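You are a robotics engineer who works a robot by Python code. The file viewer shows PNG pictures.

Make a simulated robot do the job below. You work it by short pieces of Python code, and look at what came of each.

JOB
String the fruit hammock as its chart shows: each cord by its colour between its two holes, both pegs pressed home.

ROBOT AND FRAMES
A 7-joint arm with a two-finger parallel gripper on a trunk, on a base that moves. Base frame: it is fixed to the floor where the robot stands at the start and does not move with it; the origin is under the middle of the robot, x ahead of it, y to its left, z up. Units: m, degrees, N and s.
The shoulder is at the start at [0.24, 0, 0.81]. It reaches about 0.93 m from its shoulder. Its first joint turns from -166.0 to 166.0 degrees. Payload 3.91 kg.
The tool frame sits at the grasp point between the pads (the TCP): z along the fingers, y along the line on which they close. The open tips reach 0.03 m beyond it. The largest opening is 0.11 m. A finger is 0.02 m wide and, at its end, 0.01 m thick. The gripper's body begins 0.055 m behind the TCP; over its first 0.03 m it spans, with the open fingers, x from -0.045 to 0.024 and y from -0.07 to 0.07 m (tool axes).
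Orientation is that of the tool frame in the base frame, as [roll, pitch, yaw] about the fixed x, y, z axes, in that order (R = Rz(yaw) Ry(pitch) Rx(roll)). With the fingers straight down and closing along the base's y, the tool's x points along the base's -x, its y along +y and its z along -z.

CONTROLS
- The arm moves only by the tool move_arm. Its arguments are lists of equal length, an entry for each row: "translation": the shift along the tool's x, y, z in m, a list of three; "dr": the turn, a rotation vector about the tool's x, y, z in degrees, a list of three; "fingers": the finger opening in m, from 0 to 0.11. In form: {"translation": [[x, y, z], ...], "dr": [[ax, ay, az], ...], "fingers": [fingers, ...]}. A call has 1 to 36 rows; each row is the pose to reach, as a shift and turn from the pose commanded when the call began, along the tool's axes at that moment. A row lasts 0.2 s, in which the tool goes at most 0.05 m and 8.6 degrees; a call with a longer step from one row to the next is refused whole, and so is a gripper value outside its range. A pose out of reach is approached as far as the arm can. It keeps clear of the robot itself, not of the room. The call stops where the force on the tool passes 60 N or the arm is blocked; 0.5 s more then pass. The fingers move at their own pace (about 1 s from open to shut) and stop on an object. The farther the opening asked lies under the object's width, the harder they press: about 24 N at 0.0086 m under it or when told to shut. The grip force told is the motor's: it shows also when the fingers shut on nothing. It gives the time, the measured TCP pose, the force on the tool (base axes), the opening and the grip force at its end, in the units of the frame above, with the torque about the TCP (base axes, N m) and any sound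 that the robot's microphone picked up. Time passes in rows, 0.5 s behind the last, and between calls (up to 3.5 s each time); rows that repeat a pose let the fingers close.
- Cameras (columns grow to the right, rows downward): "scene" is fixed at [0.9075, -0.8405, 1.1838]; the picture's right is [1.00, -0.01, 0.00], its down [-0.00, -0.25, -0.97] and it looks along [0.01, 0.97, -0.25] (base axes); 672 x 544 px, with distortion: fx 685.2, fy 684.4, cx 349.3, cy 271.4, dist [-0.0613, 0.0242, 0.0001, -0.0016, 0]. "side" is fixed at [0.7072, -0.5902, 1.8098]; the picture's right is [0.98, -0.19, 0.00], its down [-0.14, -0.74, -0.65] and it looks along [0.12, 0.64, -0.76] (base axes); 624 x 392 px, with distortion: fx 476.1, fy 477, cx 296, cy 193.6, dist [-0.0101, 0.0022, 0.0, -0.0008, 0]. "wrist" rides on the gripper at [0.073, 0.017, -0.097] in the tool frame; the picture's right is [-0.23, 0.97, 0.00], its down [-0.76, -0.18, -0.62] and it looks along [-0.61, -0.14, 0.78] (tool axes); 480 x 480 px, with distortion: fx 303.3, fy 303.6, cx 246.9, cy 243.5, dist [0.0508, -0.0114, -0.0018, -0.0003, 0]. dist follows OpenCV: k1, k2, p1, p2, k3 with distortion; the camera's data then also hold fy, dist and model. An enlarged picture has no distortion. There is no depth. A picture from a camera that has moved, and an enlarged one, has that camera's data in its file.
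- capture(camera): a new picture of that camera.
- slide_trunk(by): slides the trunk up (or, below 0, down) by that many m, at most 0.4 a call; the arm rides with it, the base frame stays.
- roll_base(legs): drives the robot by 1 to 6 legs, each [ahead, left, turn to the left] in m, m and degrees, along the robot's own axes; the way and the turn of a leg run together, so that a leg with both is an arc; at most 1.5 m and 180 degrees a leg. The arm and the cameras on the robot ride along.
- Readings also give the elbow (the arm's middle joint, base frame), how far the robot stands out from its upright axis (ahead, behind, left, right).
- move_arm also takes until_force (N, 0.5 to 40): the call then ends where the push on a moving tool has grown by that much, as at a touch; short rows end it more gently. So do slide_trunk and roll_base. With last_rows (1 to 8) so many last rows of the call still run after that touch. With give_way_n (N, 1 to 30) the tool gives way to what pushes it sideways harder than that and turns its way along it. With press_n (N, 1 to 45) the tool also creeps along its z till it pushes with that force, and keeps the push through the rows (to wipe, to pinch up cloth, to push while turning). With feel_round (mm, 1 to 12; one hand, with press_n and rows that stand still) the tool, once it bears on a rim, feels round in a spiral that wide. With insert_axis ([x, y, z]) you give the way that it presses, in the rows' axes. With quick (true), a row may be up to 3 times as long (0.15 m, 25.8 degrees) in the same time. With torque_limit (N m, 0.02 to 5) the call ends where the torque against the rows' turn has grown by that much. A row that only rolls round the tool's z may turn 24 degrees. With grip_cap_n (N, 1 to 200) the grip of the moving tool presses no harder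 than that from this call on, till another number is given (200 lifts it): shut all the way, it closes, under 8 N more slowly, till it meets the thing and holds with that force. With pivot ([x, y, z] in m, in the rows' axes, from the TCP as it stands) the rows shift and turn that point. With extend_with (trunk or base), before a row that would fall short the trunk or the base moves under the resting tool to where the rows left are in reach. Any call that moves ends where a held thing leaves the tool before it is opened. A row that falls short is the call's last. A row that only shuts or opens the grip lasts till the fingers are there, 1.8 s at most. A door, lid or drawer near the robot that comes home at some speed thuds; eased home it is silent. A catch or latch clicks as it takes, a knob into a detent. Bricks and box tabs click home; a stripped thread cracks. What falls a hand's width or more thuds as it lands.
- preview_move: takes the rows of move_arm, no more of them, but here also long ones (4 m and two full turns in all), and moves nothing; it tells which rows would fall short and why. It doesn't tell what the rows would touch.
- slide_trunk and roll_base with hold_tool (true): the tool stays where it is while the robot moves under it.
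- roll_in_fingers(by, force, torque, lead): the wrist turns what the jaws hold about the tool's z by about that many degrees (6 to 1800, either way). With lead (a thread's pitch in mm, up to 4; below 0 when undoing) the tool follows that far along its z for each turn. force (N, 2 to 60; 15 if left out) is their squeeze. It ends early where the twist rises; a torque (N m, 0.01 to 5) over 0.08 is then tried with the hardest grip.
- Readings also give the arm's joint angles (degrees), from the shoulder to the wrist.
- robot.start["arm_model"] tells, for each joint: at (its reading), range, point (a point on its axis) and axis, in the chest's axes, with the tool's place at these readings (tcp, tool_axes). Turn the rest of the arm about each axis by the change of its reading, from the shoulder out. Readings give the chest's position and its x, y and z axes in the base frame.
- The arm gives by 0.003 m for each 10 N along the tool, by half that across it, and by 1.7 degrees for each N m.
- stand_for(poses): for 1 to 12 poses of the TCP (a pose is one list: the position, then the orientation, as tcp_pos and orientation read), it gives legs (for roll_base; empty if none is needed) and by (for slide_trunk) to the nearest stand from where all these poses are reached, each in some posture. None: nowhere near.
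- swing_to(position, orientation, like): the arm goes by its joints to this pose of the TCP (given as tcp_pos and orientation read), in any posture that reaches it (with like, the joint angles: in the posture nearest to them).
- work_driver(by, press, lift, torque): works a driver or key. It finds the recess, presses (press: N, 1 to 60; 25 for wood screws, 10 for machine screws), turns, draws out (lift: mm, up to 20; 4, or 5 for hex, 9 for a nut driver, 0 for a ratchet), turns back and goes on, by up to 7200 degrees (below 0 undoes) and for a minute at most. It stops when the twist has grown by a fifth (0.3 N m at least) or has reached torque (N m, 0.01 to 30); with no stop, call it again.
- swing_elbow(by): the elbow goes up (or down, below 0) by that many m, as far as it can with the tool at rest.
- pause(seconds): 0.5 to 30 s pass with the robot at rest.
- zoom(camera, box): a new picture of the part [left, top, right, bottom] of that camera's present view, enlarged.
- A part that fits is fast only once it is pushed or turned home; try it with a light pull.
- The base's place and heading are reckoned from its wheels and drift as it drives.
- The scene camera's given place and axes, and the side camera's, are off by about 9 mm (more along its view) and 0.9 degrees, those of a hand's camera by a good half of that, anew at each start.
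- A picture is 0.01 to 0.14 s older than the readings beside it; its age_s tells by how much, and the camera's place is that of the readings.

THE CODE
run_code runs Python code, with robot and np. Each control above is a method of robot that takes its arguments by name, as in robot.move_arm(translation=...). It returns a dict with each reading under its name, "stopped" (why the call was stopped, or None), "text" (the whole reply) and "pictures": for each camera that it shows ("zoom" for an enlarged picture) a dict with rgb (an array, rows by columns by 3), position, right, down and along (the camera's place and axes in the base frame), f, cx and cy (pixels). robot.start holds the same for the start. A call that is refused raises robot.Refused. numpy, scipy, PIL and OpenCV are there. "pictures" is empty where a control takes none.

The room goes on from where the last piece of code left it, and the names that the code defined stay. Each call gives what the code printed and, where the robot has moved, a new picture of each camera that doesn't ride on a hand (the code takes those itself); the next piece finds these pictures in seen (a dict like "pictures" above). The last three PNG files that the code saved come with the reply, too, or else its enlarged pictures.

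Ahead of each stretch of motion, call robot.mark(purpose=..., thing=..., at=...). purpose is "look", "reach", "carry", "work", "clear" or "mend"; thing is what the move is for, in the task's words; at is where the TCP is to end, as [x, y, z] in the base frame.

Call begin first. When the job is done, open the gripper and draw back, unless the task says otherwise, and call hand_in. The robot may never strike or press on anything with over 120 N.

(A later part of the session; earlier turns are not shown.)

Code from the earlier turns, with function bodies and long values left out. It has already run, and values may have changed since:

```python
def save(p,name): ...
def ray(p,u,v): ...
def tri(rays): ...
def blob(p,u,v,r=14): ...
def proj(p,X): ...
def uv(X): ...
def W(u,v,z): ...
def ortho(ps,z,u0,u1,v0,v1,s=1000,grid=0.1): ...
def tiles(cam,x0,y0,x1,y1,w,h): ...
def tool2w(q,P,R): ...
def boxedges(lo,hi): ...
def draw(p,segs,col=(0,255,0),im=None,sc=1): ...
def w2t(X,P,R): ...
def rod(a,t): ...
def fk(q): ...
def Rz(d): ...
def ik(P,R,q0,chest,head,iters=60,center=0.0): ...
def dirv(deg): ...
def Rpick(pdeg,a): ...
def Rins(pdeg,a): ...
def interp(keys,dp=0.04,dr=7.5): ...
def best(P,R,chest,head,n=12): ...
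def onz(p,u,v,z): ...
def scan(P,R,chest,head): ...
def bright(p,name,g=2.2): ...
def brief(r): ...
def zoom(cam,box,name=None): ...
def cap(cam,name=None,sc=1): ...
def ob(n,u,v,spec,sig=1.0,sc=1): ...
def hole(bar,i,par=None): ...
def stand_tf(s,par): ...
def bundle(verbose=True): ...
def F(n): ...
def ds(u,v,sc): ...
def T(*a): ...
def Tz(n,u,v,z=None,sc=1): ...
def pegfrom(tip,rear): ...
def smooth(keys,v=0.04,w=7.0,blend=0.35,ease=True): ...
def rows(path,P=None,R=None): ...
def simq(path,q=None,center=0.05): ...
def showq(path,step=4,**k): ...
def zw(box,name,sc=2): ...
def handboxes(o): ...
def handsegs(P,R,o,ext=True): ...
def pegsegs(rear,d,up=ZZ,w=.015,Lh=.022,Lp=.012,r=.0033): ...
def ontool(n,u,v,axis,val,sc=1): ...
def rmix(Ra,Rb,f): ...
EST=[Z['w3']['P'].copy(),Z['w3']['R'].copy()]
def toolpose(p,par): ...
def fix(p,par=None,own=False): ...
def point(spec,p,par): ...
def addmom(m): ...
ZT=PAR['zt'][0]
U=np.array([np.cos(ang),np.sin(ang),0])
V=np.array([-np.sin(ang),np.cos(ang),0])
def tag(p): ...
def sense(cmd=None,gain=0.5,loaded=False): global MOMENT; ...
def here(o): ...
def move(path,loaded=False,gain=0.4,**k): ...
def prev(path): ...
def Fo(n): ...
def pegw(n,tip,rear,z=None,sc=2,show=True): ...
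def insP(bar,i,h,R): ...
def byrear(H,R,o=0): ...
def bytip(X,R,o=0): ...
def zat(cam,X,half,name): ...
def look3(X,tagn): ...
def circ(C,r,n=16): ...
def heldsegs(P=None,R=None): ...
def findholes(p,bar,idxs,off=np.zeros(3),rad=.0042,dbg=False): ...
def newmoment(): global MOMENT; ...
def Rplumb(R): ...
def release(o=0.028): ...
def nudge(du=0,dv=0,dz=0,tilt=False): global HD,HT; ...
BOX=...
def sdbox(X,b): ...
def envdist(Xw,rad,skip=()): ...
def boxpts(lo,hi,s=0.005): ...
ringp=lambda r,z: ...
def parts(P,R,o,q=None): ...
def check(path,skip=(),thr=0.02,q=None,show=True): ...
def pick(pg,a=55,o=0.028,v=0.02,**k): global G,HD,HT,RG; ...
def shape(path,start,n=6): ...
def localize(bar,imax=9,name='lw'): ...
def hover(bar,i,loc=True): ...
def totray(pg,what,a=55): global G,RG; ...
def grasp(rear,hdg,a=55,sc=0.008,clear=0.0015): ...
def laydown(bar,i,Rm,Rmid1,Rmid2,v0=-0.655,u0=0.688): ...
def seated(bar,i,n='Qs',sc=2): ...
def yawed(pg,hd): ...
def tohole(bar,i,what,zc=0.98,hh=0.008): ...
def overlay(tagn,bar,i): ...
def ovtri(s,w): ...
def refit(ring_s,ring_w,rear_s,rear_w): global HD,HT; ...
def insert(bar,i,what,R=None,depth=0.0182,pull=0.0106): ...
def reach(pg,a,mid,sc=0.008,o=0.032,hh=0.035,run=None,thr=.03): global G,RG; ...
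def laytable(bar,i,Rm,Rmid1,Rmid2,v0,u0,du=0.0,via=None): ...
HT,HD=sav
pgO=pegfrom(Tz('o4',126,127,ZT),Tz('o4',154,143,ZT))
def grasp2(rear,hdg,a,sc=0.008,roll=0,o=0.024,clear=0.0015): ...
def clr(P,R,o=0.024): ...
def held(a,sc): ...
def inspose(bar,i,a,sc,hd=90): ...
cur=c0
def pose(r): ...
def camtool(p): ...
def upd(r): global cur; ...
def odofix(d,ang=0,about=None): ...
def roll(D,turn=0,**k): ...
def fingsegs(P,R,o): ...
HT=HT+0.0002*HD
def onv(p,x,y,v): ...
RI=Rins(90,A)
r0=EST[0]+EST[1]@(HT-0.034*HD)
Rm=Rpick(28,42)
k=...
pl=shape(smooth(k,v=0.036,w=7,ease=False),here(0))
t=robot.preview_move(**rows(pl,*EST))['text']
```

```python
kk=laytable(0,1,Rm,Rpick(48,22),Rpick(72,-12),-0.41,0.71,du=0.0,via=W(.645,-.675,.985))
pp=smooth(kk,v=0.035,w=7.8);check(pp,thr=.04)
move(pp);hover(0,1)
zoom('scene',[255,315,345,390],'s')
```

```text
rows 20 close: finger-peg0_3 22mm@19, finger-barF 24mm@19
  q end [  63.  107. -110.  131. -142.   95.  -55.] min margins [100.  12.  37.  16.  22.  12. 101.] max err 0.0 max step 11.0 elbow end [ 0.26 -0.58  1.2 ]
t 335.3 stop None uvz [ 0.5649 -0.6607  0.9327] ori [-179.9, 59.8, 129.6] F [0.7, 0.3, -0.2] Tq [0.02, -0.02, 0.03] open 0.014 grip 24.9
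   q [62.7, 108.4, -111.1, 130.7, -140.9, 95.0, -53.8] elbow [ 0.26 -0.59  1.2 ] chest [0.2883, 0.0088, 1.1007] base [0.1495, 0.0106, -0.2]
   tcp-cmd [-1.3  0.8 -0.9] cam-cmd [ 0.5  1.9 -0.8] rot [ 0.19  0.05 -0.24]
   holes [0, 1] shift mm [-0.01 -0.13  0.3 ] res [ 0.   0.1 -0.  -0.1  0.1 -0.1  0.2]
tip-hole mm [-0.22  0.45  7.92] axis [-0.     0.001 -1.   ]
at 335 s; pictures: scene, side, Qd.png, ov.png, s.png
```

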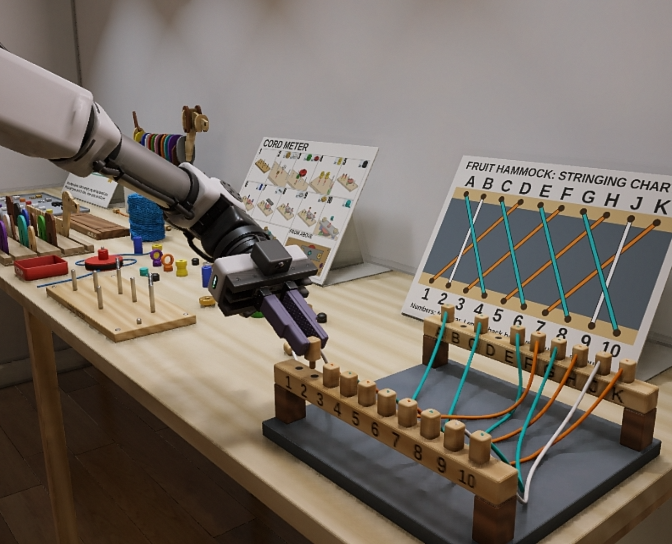

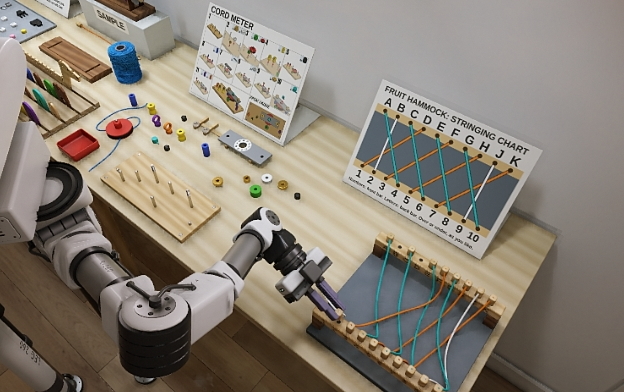

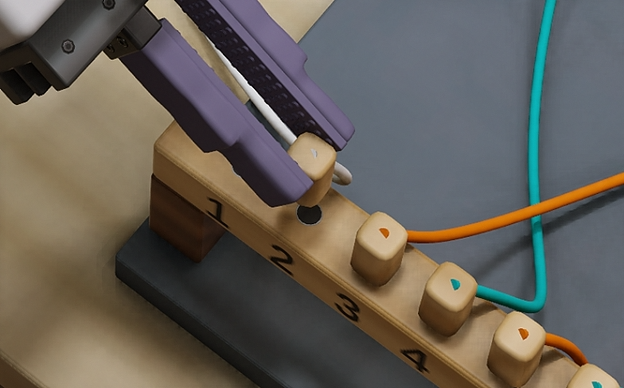

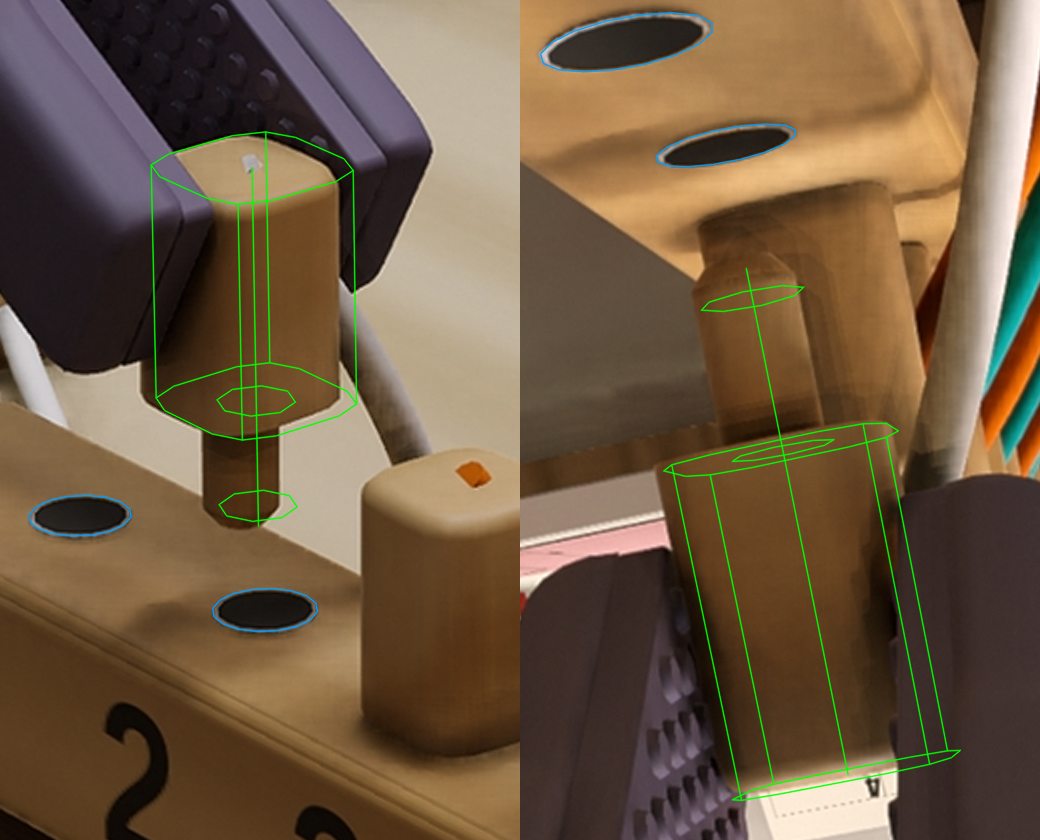

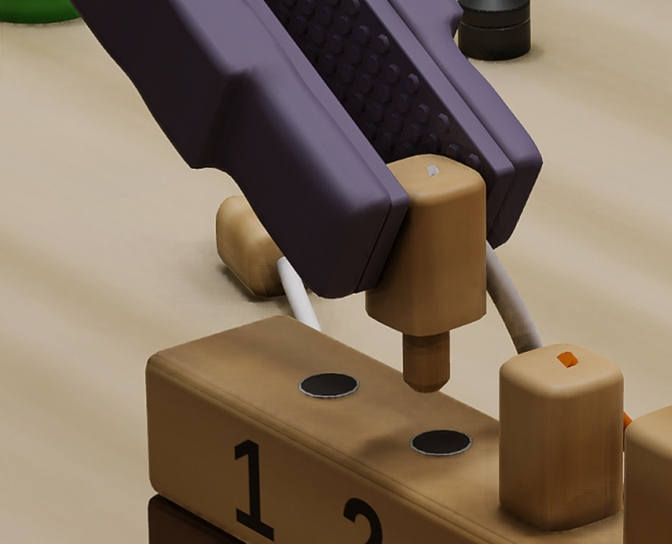

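```python
print('free rear',uv(Tz('s',283,262,ZT)),'far end',uv(Tz('s',228,225,ZT)))
nudge(0,2.2,-0.5)
r=insert(0,1,'white cord 2-B, peg into 2')
zoom('scene',[255,315,345,390],'s2')
```

```text
free rear [ 0.70279177 -0.45323364  0.80758581] far end [ 0.70616799 -0.42902696  0.80758581]
rows 1 close: finger-barF 4mm@0, finger-peg0_3 12mm@0
  q end [  62.  107. -114.  130. -144.   94.  -53.] min margins [102.  17.  33.  17.  20.  21. 119.] max err 0.0 max step 0 elbow end [ 0.27 -0.59  1.19]
t 337.9 stop None uvz [ 0.5665 -0.6631  0.9143] ori [-179.6, 59.8, 130.0] F [-0.4, 1.0, -6.2] Tq [0.08, 0.06, -0.02] open 0.014 grip 23.9
   q [61.9, 106.5, -113.5, 129.6, -143.3, 94.9, -53.2] elbow [ 0.26 -0.59  1.19] chest [0.2884, 0.0076, 1.0988] base [0.1495, 0.0106, -0.2]
    heard snap
   >> mean force: [0.16, -0.61, -4.59] | heard: snap
   tcp-cmd [ 0.2  0.6 -1.2] cam-cmd [ 0.6  0.1 -4.1] rot [ 0.2   0.19 -0.15]
tip-hole mm [  0.21   0.49 -13.37] F [-0.3 -0.6 -4.6]
at 338 s; pictures: scene, side, Qs.png, s2.png
```

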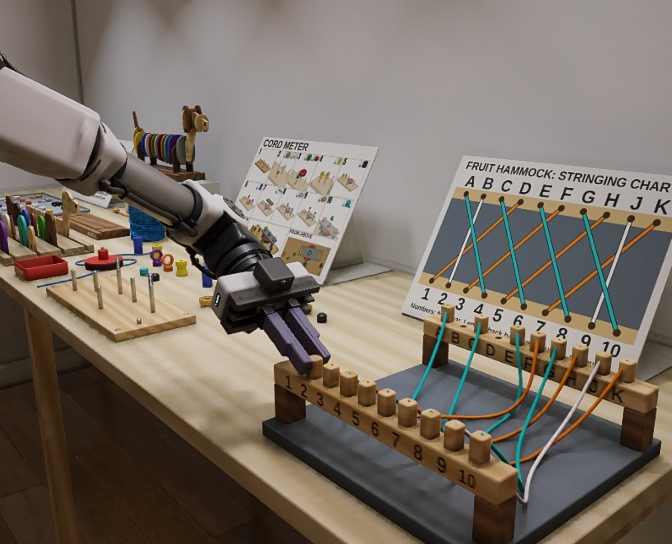

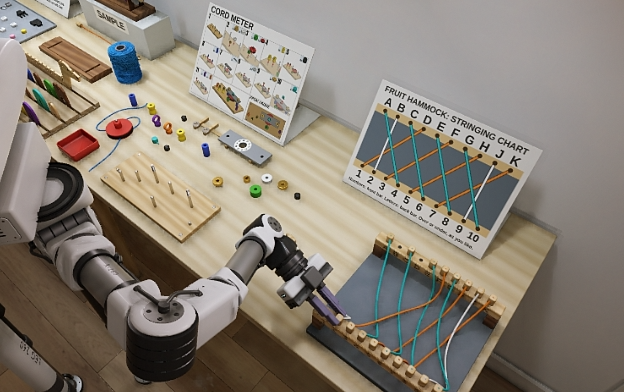

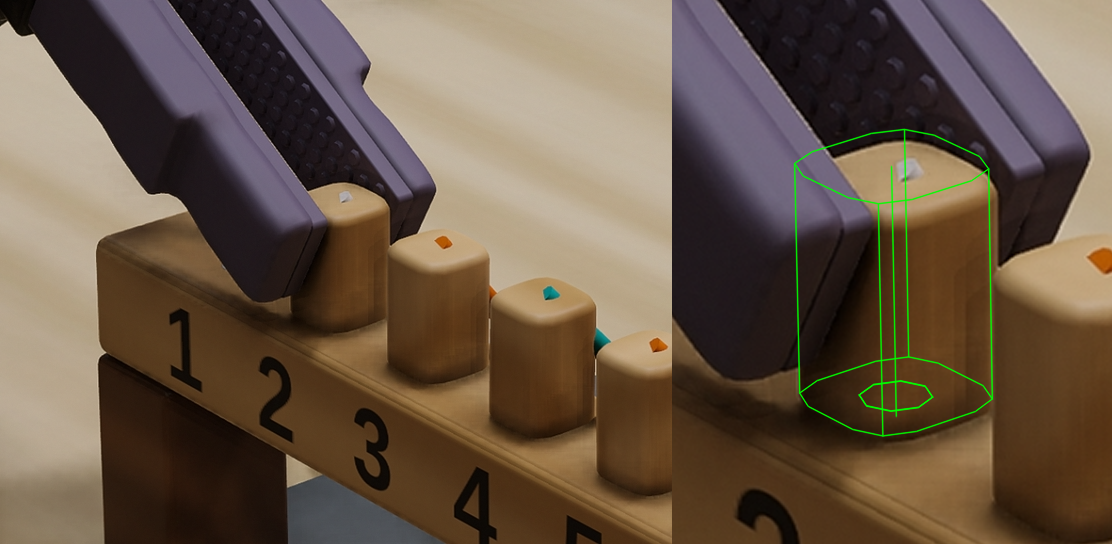

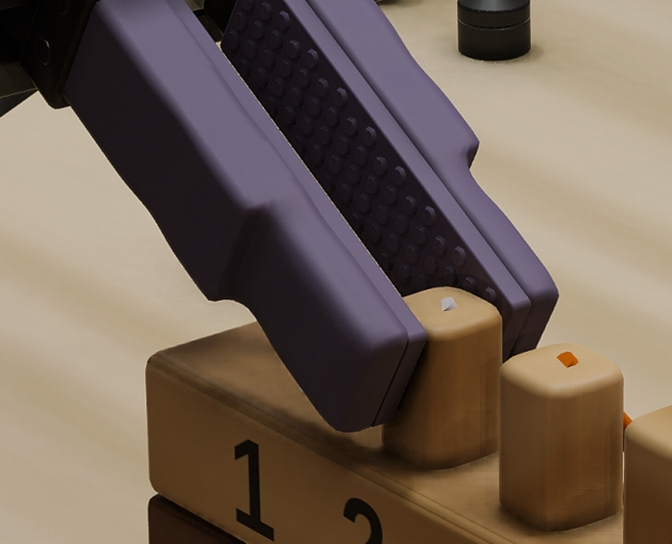

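```python
A=53;SC=0.005
pe=(W(.703,-.453,ZT),72)
G,RG=grasp(*pe,a=A,sc=SC);pre,k0=release(.026)
path=smooth([k0,(EST[0]+[0,0,.06]+.01*V,EST[1],.028),(W(.64,-.575,1.02),Rpick(78,-5),.032),(G+[0,0,.11],RG,.032),(G+[0,0,.04],RG,.032)],v=0.042,w=7.8)
check(path+smooth([path[-1],(G,RG,.028)]),thr=.04)
robot.mark(purpose='reach',thing='white cord 2-B, free peg',at=G.round(3).tolist())
move(pre+path,gain=0.7);zw([165,130,355,320],'pw')
check(smooth([here(.03),(G,RG,.028)],v=.02),thr=.04)
```

```text
rows 22 close: finger-table 2mm@21, finger-peg0_2 7mm@0, wrist-barF 23mm@21, finger-peg0_3 25mm@0, finger-barF 27mm@0, body-table 31mm@21, wrist-peg0_2 34mm@21, fore-barF 37mm@21, wrist-postF 39mm@21
  q end [ 59.  69. -93.  96. -59.  76. -81.] min margins [99. 13. 37. 15. 23. 19. 91.] max err 0.0 max step 9.0 elbow end [ 0.29 -0.58  0.97]
t 343.9 stop None uvz [ 0.6985 -0.4647  0.8671] ori [179.9, -53.0, 111.8] F [0.7, -0.3, -0.6] Tq [-0.01, 0.03, 0.0] open 0.0308 grip 0.1
   q [58.6, 66.3, -85.2, 98.1, -62.1, 82.5, -74.5] elbow [ 0.29 -0.57  0.96] chest [0.2881, 0.0071, 1.098] base [0.1495, 0.0106, -0.2]
   tcp-cmd [-0.5  0.6 -0.5] cam-cmd [ 0.7 -0.6 -1. ] rot [-0.05 -0.09 -0.13]
rows 4 close: finger-table 2mm@3, wrist-barF 21mm@3, body-table 31mm@3, fore-barF 33mm@3, wrist-peg0_2 34mm@3, wrist-postF 37mm@3
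  q end [ 59.  66. -90.  96. -62.  80. -79.] min margins [105.  57.  57.  49. 102.  33.  93.] max err 0.0 max step 2.0 elbow end [ 0.29 -0.57  0.95]
at 344 s; pictures: scene, side, pw.png
```

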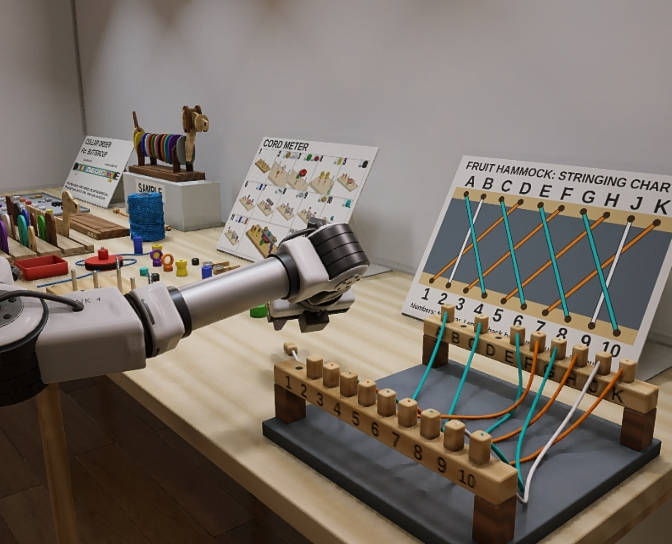

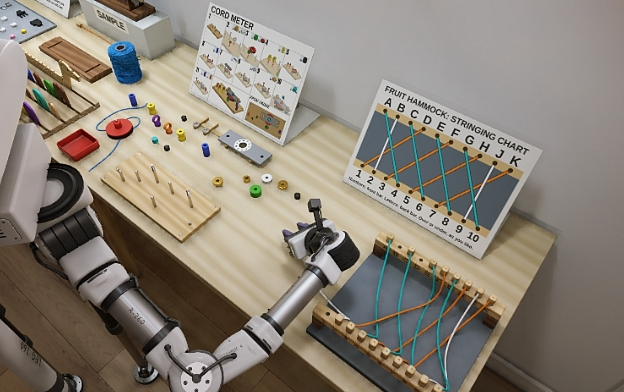

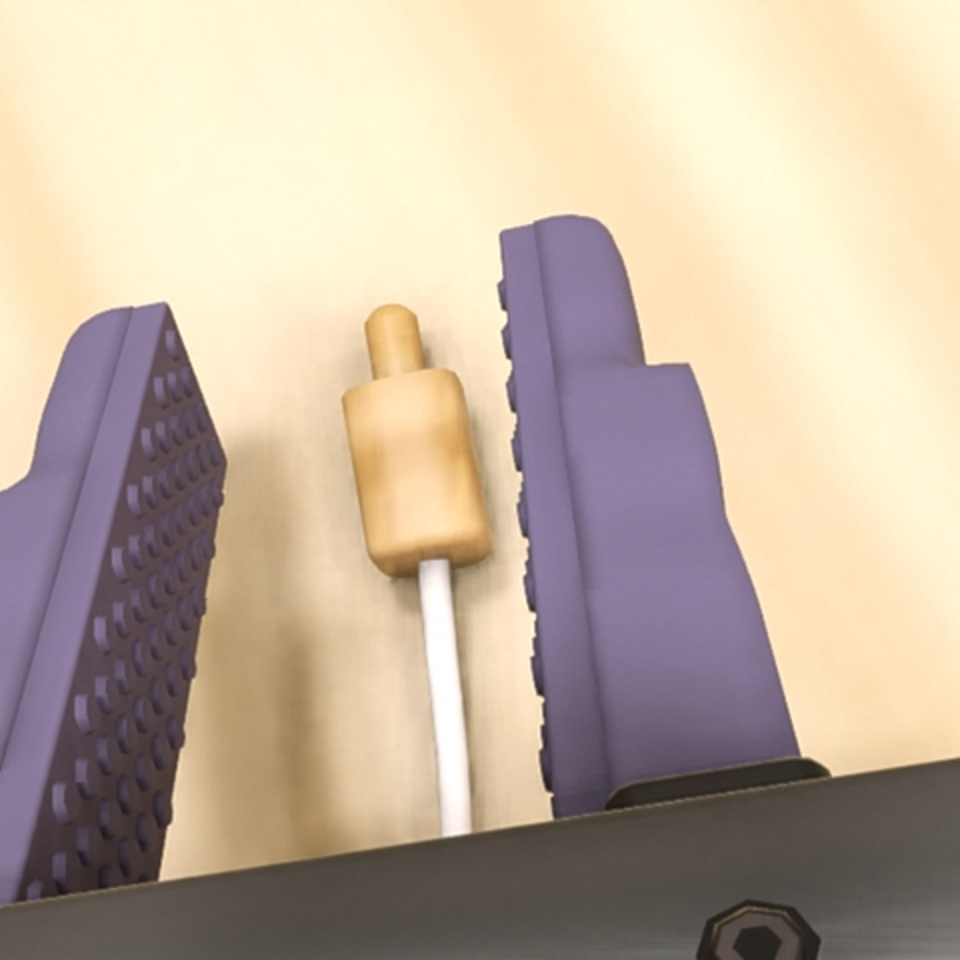

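```python
pgn=pegw('pw',(390,310),(433,562))
pick(pgn,A,sc=SC);RI=Rins(90,A)
H=hole(1,1)
k=[here(0),(EST[0]+[0,0,.075]-0.005*V,rmix(EST[1],RI,.08),0),byrear(W(.71,-.57,.975),rmix(EST[1],RI,.45)),byrear(W(.75,-.675,.985),rmix(EST[1],RI,.82)),bytip(H+[0,0,.05]-.004*U,RI),bytip(H+[0,0,.008],RI)]
pp=smooth(k,v=0.035,w=7.8);check(pp,thr=.035)
print(max(np.linalg.norm(P+R@(HT-.034*HD)-hole(0,1)-[0,0,.022]) for P,R,_ in pp))
```

```text
peg [ 0.7023 -0.453   0.8076] [7.3298e+01 3.4100e-02]
t 345.7 stop None uvz [ 0.6979 -0.4658  0.8277] ori [179.9, -53.0, 113.4] F [0.0, 0.1, 0.7] Tq [-0.02, 0.03, 0.03] open 0.0139 grip 24.0
   q [58.1, 63.8, -87.8, 95.1, -64.1, 82.8, -79.2] elbow [ 0.3  -0.57  0.94] chest [0.2881, 0.007, 1.098] base [0.1495, 0.0106, -0.2]
   >> mean force: [0.09, -0.19, -0.03]
   tcp-cmd [-0.7 -0.4  0.1] cam-cmd [-0.  -0.3 -1.8] rot [-0.01 -0.1   0.22]
HT [0.0125 0.0003 0.0499]
rows 16 close: finger-peg1_1 10mm@15, finger-table 18mm@0, finger-peg1_3 21mm@15, finger-barB 25mm@15
  q end [  32.  101. -102.   83. -114.   87.  -77.] min margins [106.  18.  45.  47.  50.  25.  90.] max err 0.0 max step 7.0 elbow end [ 0.45 -0.56  1.16]
0.2816544430602961
at 346 s; pictures: scene, side, hw.png
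```

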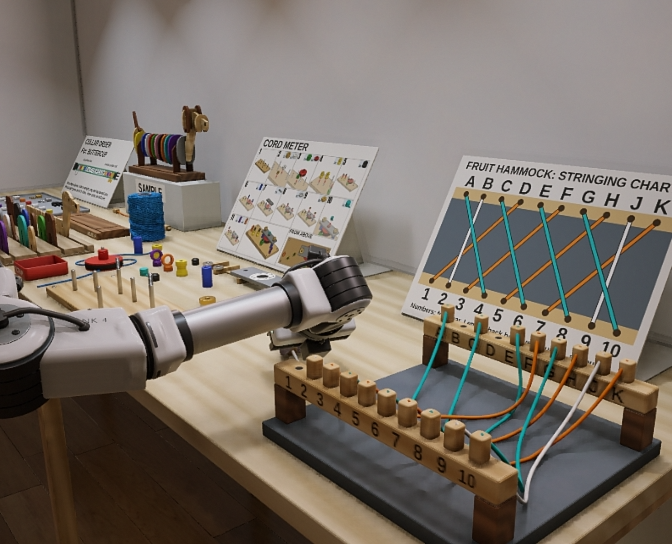

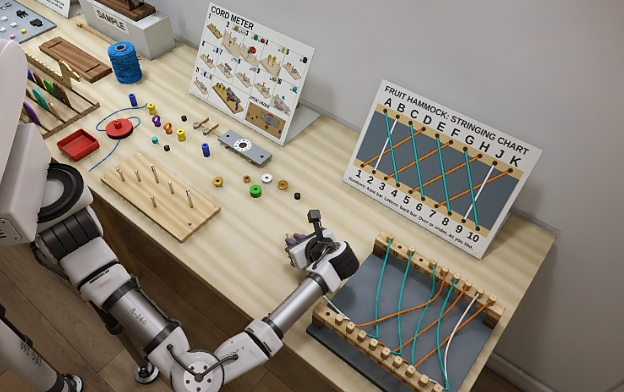

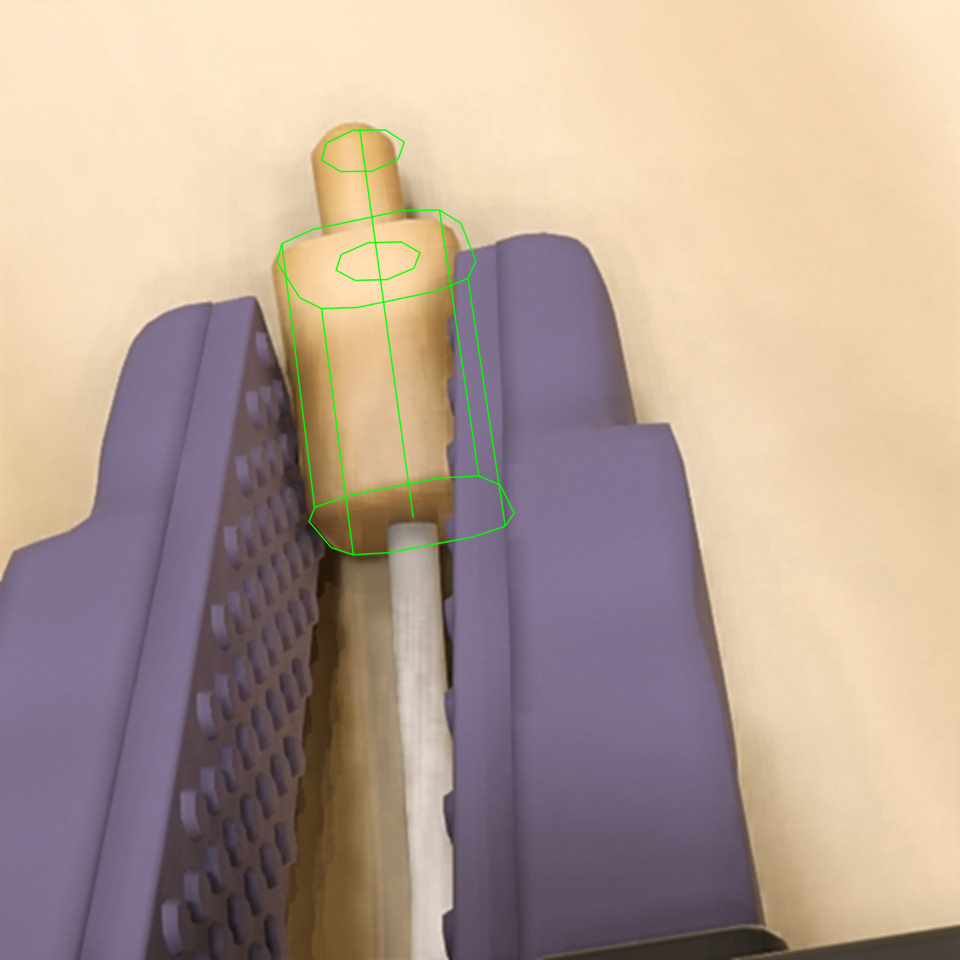

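```python
HT=HT-0.0005*HD
robot.mark(purpose='carry',thing='white cord 2-B, peg to hole B',at=bytip(H-[0,0,.012],RI)[0].round(3).tolist())
move(pp);hover(1,1)
```

```text
t 349.4 stop None uvz [ 0.806  -0.6667  0.9413] ori [-179.8, 37.1, 130.0] F [0.5, -0.2, 0.2] Tq [0.02, -0.04, -0.02] open 0.0139 grip 24.4
   q [31.6, 101.7, -102.6, 82.5, -113.1, 86.8, -76.8] elbow [ 0.45 -0.57  1.16] chest [0.288, 0.007, 1.098] base [0.1495, 0.0106, -0.2]
   tcp-cmd [ 0.1 -0.   0.5] cam-cmd [ 0.2  0.5 -0.9] rot [0.   0.23 0.11]
no holes found
tip-hole mm [-0.    0.09  8.41] axis [-0.002  0.    -1.   ]
at 349 s; pictures: scene, side, Qd.png, ov.png
```

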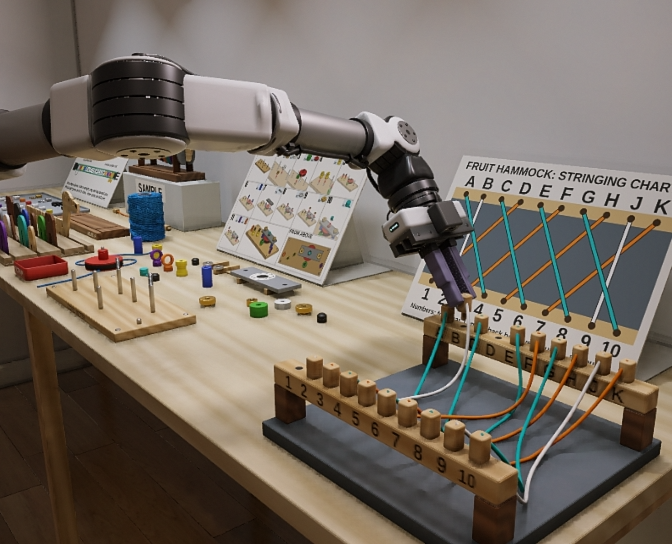

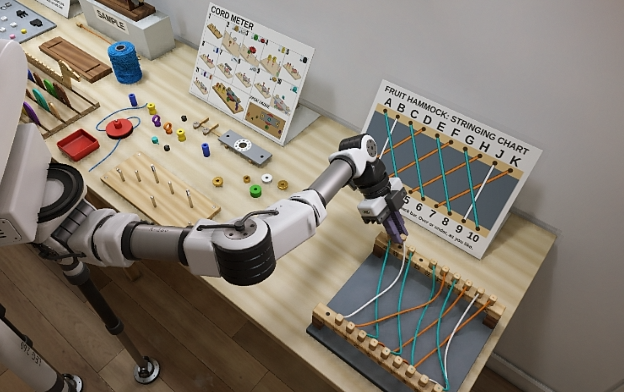

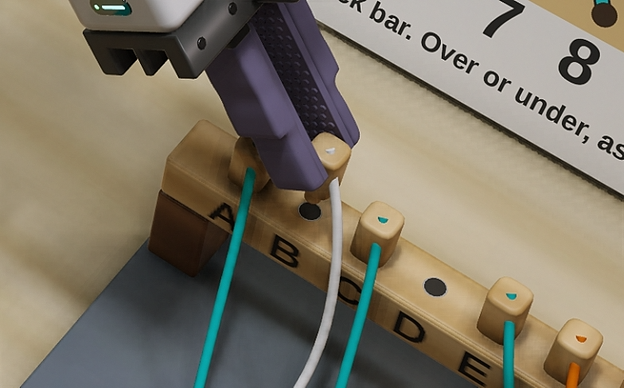

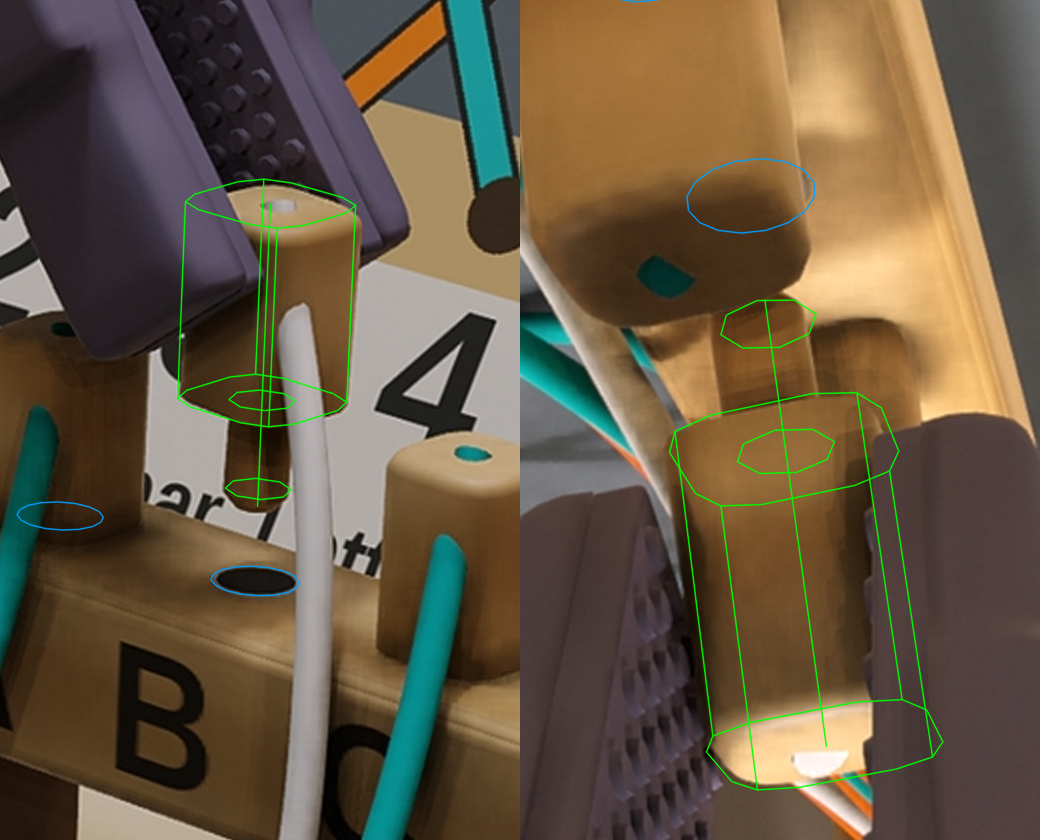

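```python
nudge(-0.3,0.0,-0.4)
r=insert(1,1,'white cord 2-B, peg into B')
zoom('scene',[115,170,235,250],'o4s');zoom('side',[60,0,160,70],'o4')
```

```text
rows 1 close: finger-peg1_1 -1mm@0, finger-barB 4mm@0, finger-peg1_3 14mm@0
  q end [  31.  100. -104.   82. -115.   86.  -76.] min margins [133.  24.  43.  65.  49.  29.  96.] max err 0.0 max step 0 elbow end [ 0.45 -0.57  1.15]
t 351.9 stop None uvz [ 0.8062 -0.6656  0.9198] ori [-179.6, 36.7, 130.1] F [-0.1, 0.3, -6.4] Tq [0.1, 0.08, 0.03] open 0.0139 grip 24.4
   q [31.3, 100.3, -103.9, 82.3, -113.9, 85.6, -76.0] elbow [ 0.45 -0.57  1.15] chest [0.2886, 0.0071, 1.0977] base [0.1495, 0.0106, -0.2]
    heard snap
   >> mean force: [0.07, 0.93, -5.09] | heard: snap
   tcp-cmd [ 0.   1.1 -2.3] cam-cmd [-0.1  0.3 -1.5] rot [0.34 0.34 0.06]
tip-hole mm [ -0.29   0.94 -12.65] F [ 0.6  0.7 -5.1]
at 352 s; pictures: scene, side, Qs.png, o4s.png, o4.png
```

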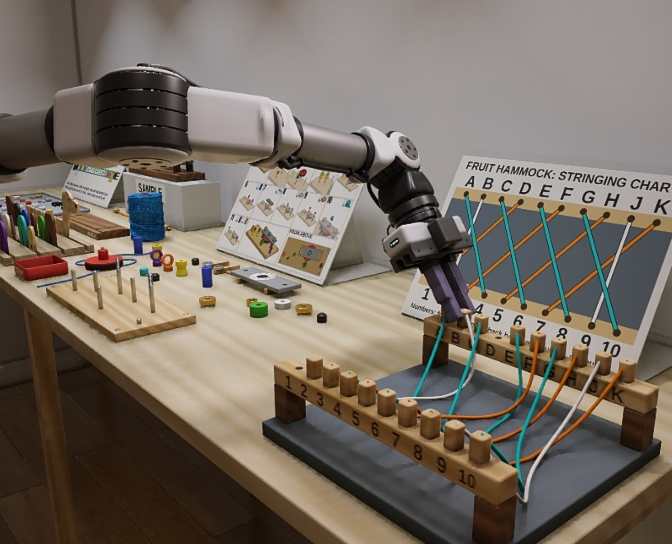

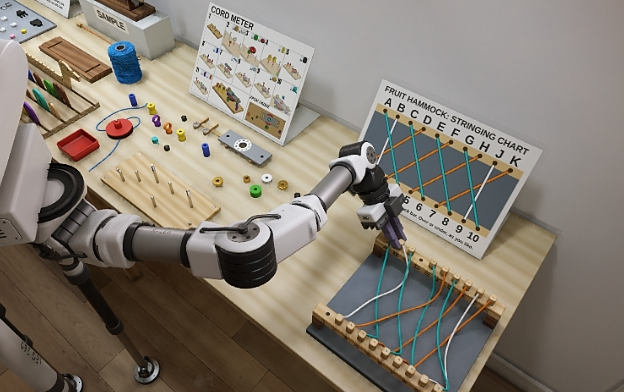

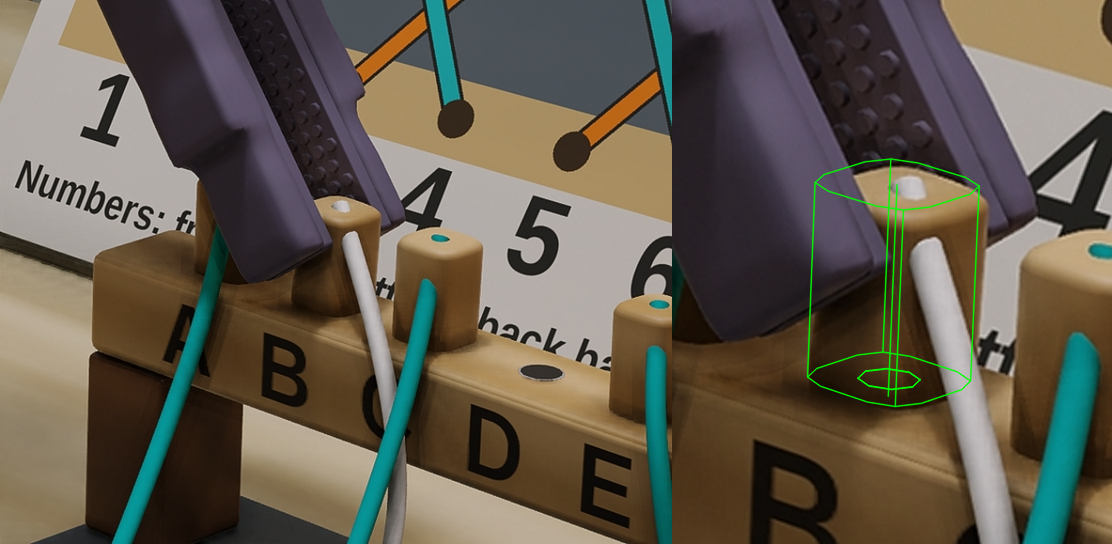

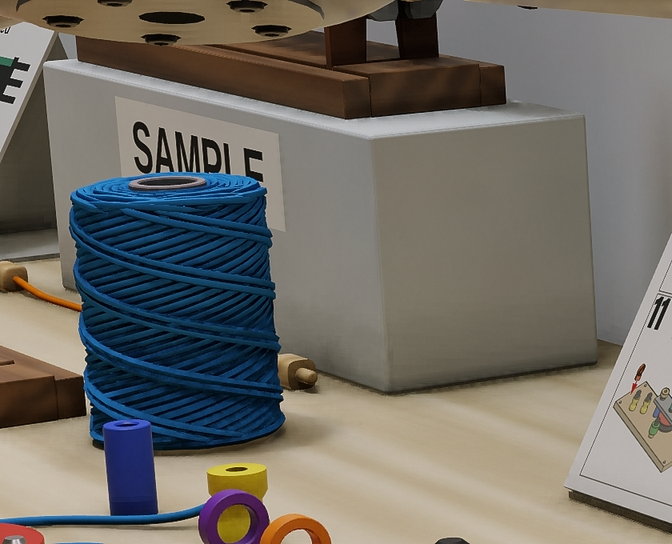

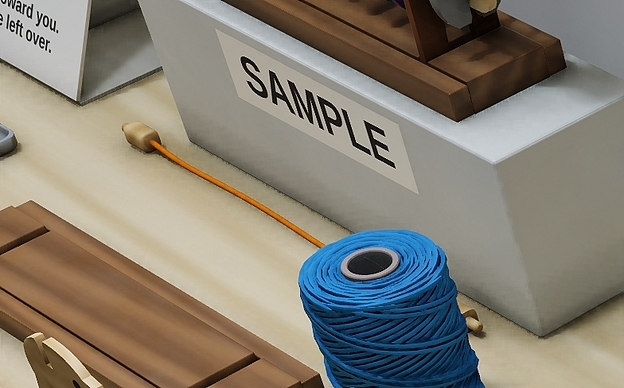

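```python
BOX['ped']=(0.999,1.12,0.472,0.870,0.8,0.93)
ps=fix(zoom('side',[0,0,624,392]))
print('feet',uv(onz(ps,147,372,0.0)).round(3),uv(onz(ps,72,385,0.0)).round(3),'base',uv(np.r_[cur['robot x, y, heading'][:2],0]).round(3))
print('floor px',proj(ps,[W(.3,.6,0),W(.45,.9,0),W(.1,.5,0),W(.54,.17,0)]).round())
print('chart3 corner',uv(Tz('o4',80,103,0.802)).round(3),'cord mid',uv(Tz('o4',240,197,0.802)).round(3),uv(Tz('o4',320,245,0.802)).round(3),'ped top',[uv(T('o4',(496,163),'o4s',(375,138))[0]).round(3)],'dogbase',uv(T('o4',(458,121),'o4s',(345,119))[0]).round(3))
def skew(rear,hp,hd,a,o=0.032,gap=0.0025,xc=-0.005):
    """fingers astride a peg (heading hp) with the hand turned to hd; the far pad is gap beyond the head's corner"""
    R=Rpick(hd,a);c=rear+0.011*dirv(hp);p=dirv(hd);n=dirv(hd-90);t=np.radians(hp-hd)
    ext=(0.0075-.002)*np.cos(t)+(0.011-.002)*np.sin(t)+.002
    C=c+xc*p+(ext+gap-o/2)*n;C[2]=rear[2]-0.0075+0.002
    return C+0.01*R[:,0]-0.03*R[:,2],R
for a in (40,45,50,55):
    for hd in (60,55,50,45,40):
        G_,R_=skew(*pgO[:2],hd,a);print(a,hd,clr(G_,R_,.032),'| swept',clr(G_-.028*U,R_,.032))
zoom('side',[0,150,200,392],'fl')
```

```text
feet [ 0.307 -0.041  0.   ] [0.097 0.138 0.   ] base [ 0.122 -0.087  0.   ]
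floor px [[ 52. 280.]
 [ 46. 224.]
 [ 22. 327.]
 [159. 298.]]
chart3 corner [0.978 0.976 0.802] cord mid [0.975 0.773 0.802] [0.973 0.678 0.802] ped top [array([1.   , 0.471, 0.927])] dogbase [1.013 0.526 0.93 ]
40 60 body-ped -5 finger-ped 2 cam-dog 18 | swept body-ped 23 body-wood 28 finger-ped 28
40 55 body-ped -1 finger-ped 4 cam-dog 20 | swept body-ped 27 body-wood 28 finger-ped 28
40 50 finger-ped 3 body-ped 4 cam-ped 22 | swept finger-ped 27 body-wood 27 finger-mat 30
40 45 finger-ped 3 body-ped 10 cam-ped 23 | swept finger-ped 27 body-wood 27 finger-mat 30
40 40 finger-ped 2 body-ped 15 cam-ped 25 | swept body-wood 27 finger-ped 28 finger-mat 31
45 60 body-ped -2 finger-ped 4 cam-ped 22 | swept body-wood 20 body-ped 26 finger-wood 28
45 55 body-ped 4 finger-ped 4 cam-ped 24 | swept body-wood 20 finger-wood 27 finger-ped 28
45 50 finger-ped 3 body-ped 9 cam-ped 26 | swept body-wood 20 finger-wood 28 finger-ped 28
45 45 finger-ped 3 body-ped 15 body-wood 26 | swept body-wood 20 finger-ped 28 finger-wood 28
45 40 finger-ped 2 body-ped 21 body-wood 23 | swept body-wood 20 finger-ped 29 finger-wood 30
50 60 body-ped 2 finger-ped 4 cam-ped 24 | swept body-wood 12 finger-wood 25 finger-ped 29
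50 55 finger-ped 4 body-ped 8 body-wood 24 | swept body-wood 11 finger-wood 23 finger-ped 28
50 50 finger-ped 3 body-ped 14 body-wood 22 | swept body-wood 11 finger-wood 23 finger-ped 28
50 45 finger-ped 3 body-wood 18 body-ped 20 | swept body-wood 11 finger-wood 23 finger-ped 29
50 40 finger-ped 2 body-wood 15 body-ped 26 | swept body-wood 11 finger-wood 25 finger-ped 30
55 60 finger-ped 4 body-ped 5 body-wood 18 | swept body-wood 3 finger-wood 21 body-table 28
55 55 finger-ped 4 body-ped 12 body-wood 17 | swept body-wood 3 finger-wood 20 body-table 28
55 50 finger-ped 3 body-wood 15 body-ped 18 | swept body-wood 3 finger-wood 18 body-table 28
55 45 finger-ped 3 body-wood 11 body-ped 25 | swept body-wood 3 finger-wood 18 body-table 28
55 40 finger-ped 3 body-wood 7 body-table 28 | swept body-wood 3 finger-wood 19 body-table 28
at 352 s; pictures: fl.png
```

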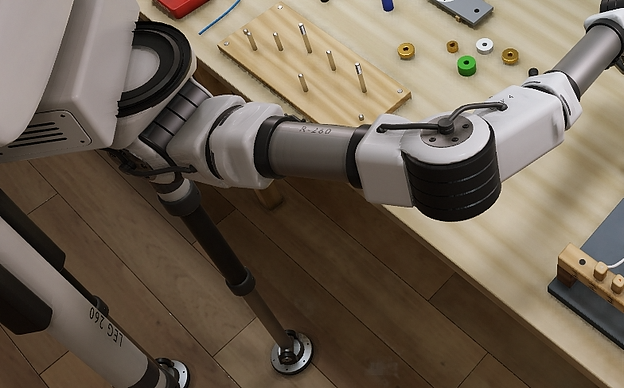

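```python
A=47;HDG=50
G,RG=skew(*pgO[:2],HDG,A,xc=0.0);print(uv(G),clr(G,RG,.032),'|',clr(G-.028*U,RG,.032))
DB=0.68*V
pre,k0=release(.026)
P1=W(0.79,-0.50,1.05)
path1=smooth([k0,(EST[0]+[0,0,.07]+.008*V,EST[1],.026),(P1,Rpick(75,5),.03)],v=0.042,w=7.8)
q1=check(path1,thr=.04);prev(pre+path1)
c0=cur;cur=dict(cur)
for f in (.25,.5,.75,1):
    cur['chest position']=list(np.array(c0['chest position'])+f*DB);check([(P1+f*DB,path1[-1][1],.03)],q=q1,thr=.1)
path2=smooth([(P1+DB,path1[-1][1],.03),(W(.86,.66,1.04),Rpick(55,40),.032),(G+[0,0,.13]-.03*U,RG,.032),(G+[0,0,.05]-.012*U,RG,.032)],v=0.046,w=7.8)
q2=check(path2+smooth([path2[-1],(G,RG,.032),(G-.028*U,RG,.032)],v=.02),thr=.06,q=q1)
cur=c0
```

```text
[0.96379454 0.8750631  0.8298593 ] finger-ped 3 body-ped 8 cam-ped 26 | body-wood 16 finger-ped 26 finger-wood 29
rows 9 close: finger-peg1_2 8mm@0, finger-peg1_1 11mm@0, finger-peg1_3 24mm@0, finger-barB 26mm@0
  q end [ 34. 104. -82.  85. -72.  97. -61.] min margins [130.  19.  45.  62.  51.  17.  94.] max err 0.0 max step 6.0 elbow end [ 0.43 -0.57  1.19]
12 every row is in reach
rows 1 close: 
  q end [ 34. 104. -82.  85. -72.  97. -61.] min margins [130.  20.  65.  62.  92.  18. 111.] max err 0.0 max step 0 elbow end [ 0.43 -0.39  1.19]
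rows 1 close: 
  q end [ 34. 104. -82.  85. -72.  97. -61.] min margins [130.  20.  65.  62.  92.  18. 111.] max err 0.0 max step 0 elbow end [ 0.43 -0.22  1.19]
rows 1 close: 
  q end [ 34. 104. -82.  85. -72.  97. -61.] min margins [130.  20.  65.  62.  92.  18. 111.] max err 0.0 max step 0 elbow end [ 0.43 -0.05  1.19]
rows 1 close: 
  q end [ 34. 104. -82.  85. -72.  97. -61.] min margins [130.  20.  65.  62.  92.  18. 111.] max err 0.0 max step 0 elbow end [0.43 0.12 1.19]
rows 25 close: finger-table 2mm@23, finger-ped 5mm@21, body-ped 10mm@21, body-wood 16mm@24, finger-wood 29mm@24, finger-mat 29mm@24, cam-ped 32mm@22, cam-dog 35mm@21, elbow-dograck 37mm@24, body-dog 39mm@19, body-table 41mm@23, finger-dog 47mm@16, fore-dograck 48mm@24, finger-chart3 48mm@21, wrist-dograck 56mm@24
  q end [ -36.   77.  -92.   68. -119.   39.   24.] min margins [125.  20.  55.  43.  45.  20. 115.] max err 0.0 max step 8.0 elbow end [0.66 0.45 1.02]
at 352 s; pictures: scene, side
```

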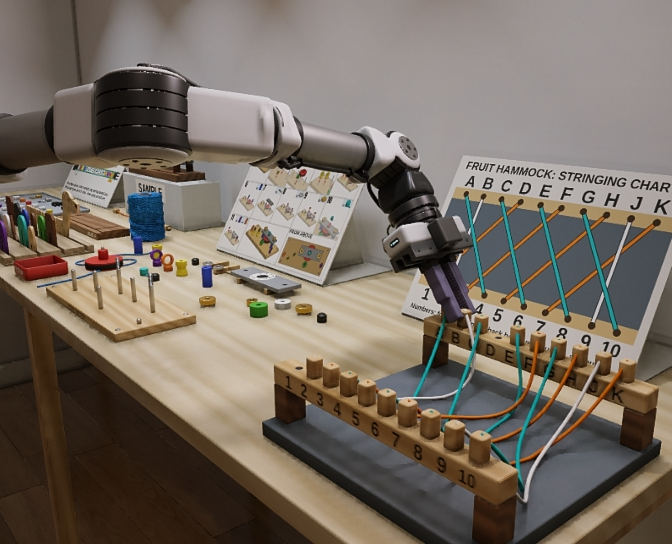

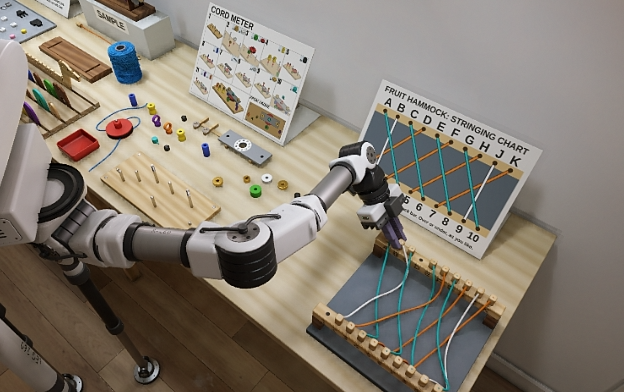

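```python
zoom('scene',[0,170,130,290],'r1');zoom('side',[0,30,130,160],'r2')
```

```text
at 352 s; pictures: r1.png, r2.png
```

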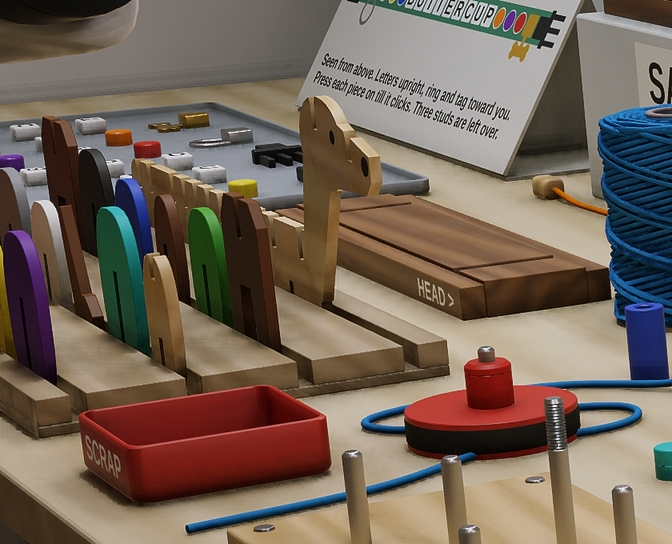

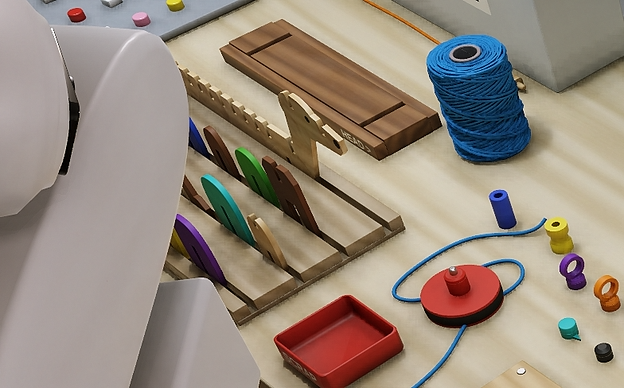

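```python
for nm,a,b in (('head top',(318,97),(286,92)),('snout',(376,180),(343,148)),('brown',(235,194),(270,158)),('teal',(110,207),(208,177)),('green',(203,208),(243,149))):
    X,e=T('r1',a,'r2',b);print(nm,uv(X).round(3),round(e,4))
def onu(p,x,y,u):
    a=p['position'];b=onz(p,x,y,0.0);t=(u-a@U)/((b-a)@U);return a+t*(b-a)
print([uv(onu(F('r1'),52,118,u)).round(3) for u in (.62,.64,.66)])
```

```text
head top [0.704 0.506 0.94 ] 0.0014
snout [0.704 0.425 0.904] 0.0005
brown [0.649 0.483 0.896] 0.0001
teal [0.592 0.51  0.892] 0.0007
green [0.649 0.545 0.879] 0.0003
[array([0.62 , 0.719, 0.913]), array([0.64 , 0.804, 0.901]), array([0.66 , 0.888, 0.889])]
at 352 s; pictures: none, as the robot has not moved
```

```python
BOX['spinehead']=(0.698,0.711,0.415,0.53,0.8,0.942);BOX['dograck']=(0.52,0.74,0.38,0.9,0.8,0.905);BOX['dog']=(1.013,1.11,0.52,0.86,0.93,1.2)
c0=cur;cur=dict(cur)
for dv,dz in ((.68,.06),(.8,0),(.8,.06),(.9,0),(.9,.06),(1.0,0),(1.0,.06)):
    DB=dv*V+[0,0,dz];cur['chest position']=list(np.array(c0['chest position'])+DB)
    path2=smooth([(P1+DB,path1[-1][1],.03),(W(.86,.70,1.06),Rpick(55,40),.032),(G+[0,0,.13]-.03*U,RG,.032),(G+[0,0,.05]-.012*U,RG,.032)],v=0.046,w=7.8)
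    print(dv,dz,end=' ');q2=check(path2+smooth([path2[-1],(G,RG,.032),(G-.028*U,RG,.032)],v=.02),thr=.075,q=q1,skip=('table','ped','dog','wood','mat','chart3'))
cur=c0
```

```text
0.68 0.06 rows 26 close: fore-spinehead 32mm@25, elbow-spinehead 43mm@25, wrist-dograck 53mm@25, upper-spinehead 61mm@25, elbow-dograck 62mm@25, fore-dograck 63mm@25
  q end [ -38.   72.  -93.   63. -121.   34.   23.] min margins [123.  20.  54.  42.  43.  20. 114.] max err 0.0 max step 8.0 elbow end [0.65 0.46 1.05]
0.8 0 rows 23 close: fore-spinehead -2mm@22, elbow-spinehead 14mm@20, elbow-dograck 16mm@22, upper-spinehead 28mm@20, fore-dograck 33mm@22, upper-dograck 40mm@22, wrist-dograck 51mm@22
  q end [ -17.   75.  -92.   83. -118.   41.   18.] min margins [130.  20.  55.  43.  46.  20. 115.] max err 0.0 max step 7.0 elbow end [0.64 0.46 1.  ]
0.8 0.06 rows 23 close: fore-spinehead 20mm@22, elbow-spinehead 41mm@20, elbow-dograck 44mm@22, fore-dograck 50mm@22, wrist-dograck 53mm@22, upper-spinehead 55mm@22, upper-dograck 67mm@22
  q end [ -19.   69.  -94.   79. -121.   37.   16.] min margins [130.  21.  53.  41.  43.  20. 115.] max err 0.0 max step 7.0 elbow end [0.63 0.47 1.03]
0.9 0 rows 21 close: elbow-dograck 6mm@20, fore-spinehead 8mm@20, fore-dograck 26mm@20, upper-dograck 30mm@20, elbow-spinehead 37mm@17, wrist-dograck 47mm@20, upper-spinehead 47mm@18
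  q end [  -4.   73.  -92.   90. -112.   41.    7.] min margins [130.  21.  55.  44.  52.  20. 115.] max err 0.0 max step 7.0 elbow end [0.6  0.49 0.99]
0.9 0.06 rows 21 close: fore-spinehead 29mm@20, elbow-dograck 33mm@20, fore-dograck 43mm@20, wrist-dograck 48mm@20, upper-dograck 57mm@20, elbow-spinehead 59mm@17, upper-spinehead 69mm@18
  q end [  -5.   67.  -94.   86. -115.   38.    4.] min margins [130.  21.  53.  42.  49.  20. 115.] max err 0.0 max step 7.0 elbow end [0.59 0.5  1.02]
1.0 0 rows 19 close: elbow-dograck -1mm@18, fore-dograck 20mm@18, upper-dograck 23mm@18, wrist-dograck 42mm@18, fore-spinehead 42mm@16, elbow-spinehead 72mm@15
  q end [   8.   72.  -91.   92. -103.   43.   -8.] min margins [130.  21.  56.  47.  61.  20. 114.] max err 0.0 max step 7.0 elbow end [0.56 0.53 0.98]
1.0 0.06 rows 19 close: elbow-dograck 27mm@18, fore-dograck 39mm@18, wrist-dograck 44mm@18, upper-dograck 50mm@18, fore-spinehead 60mm@17
  q end [   7.   66.  -94.   88. -105.   39.  -12.] min margins [130.  21.  53.  46.  59.  21. 115.] max err 0.0 max step 7.0 elbow end [0.55 0.54 1.01]
at 352 s; pictures: none, as the robot has not moved
```

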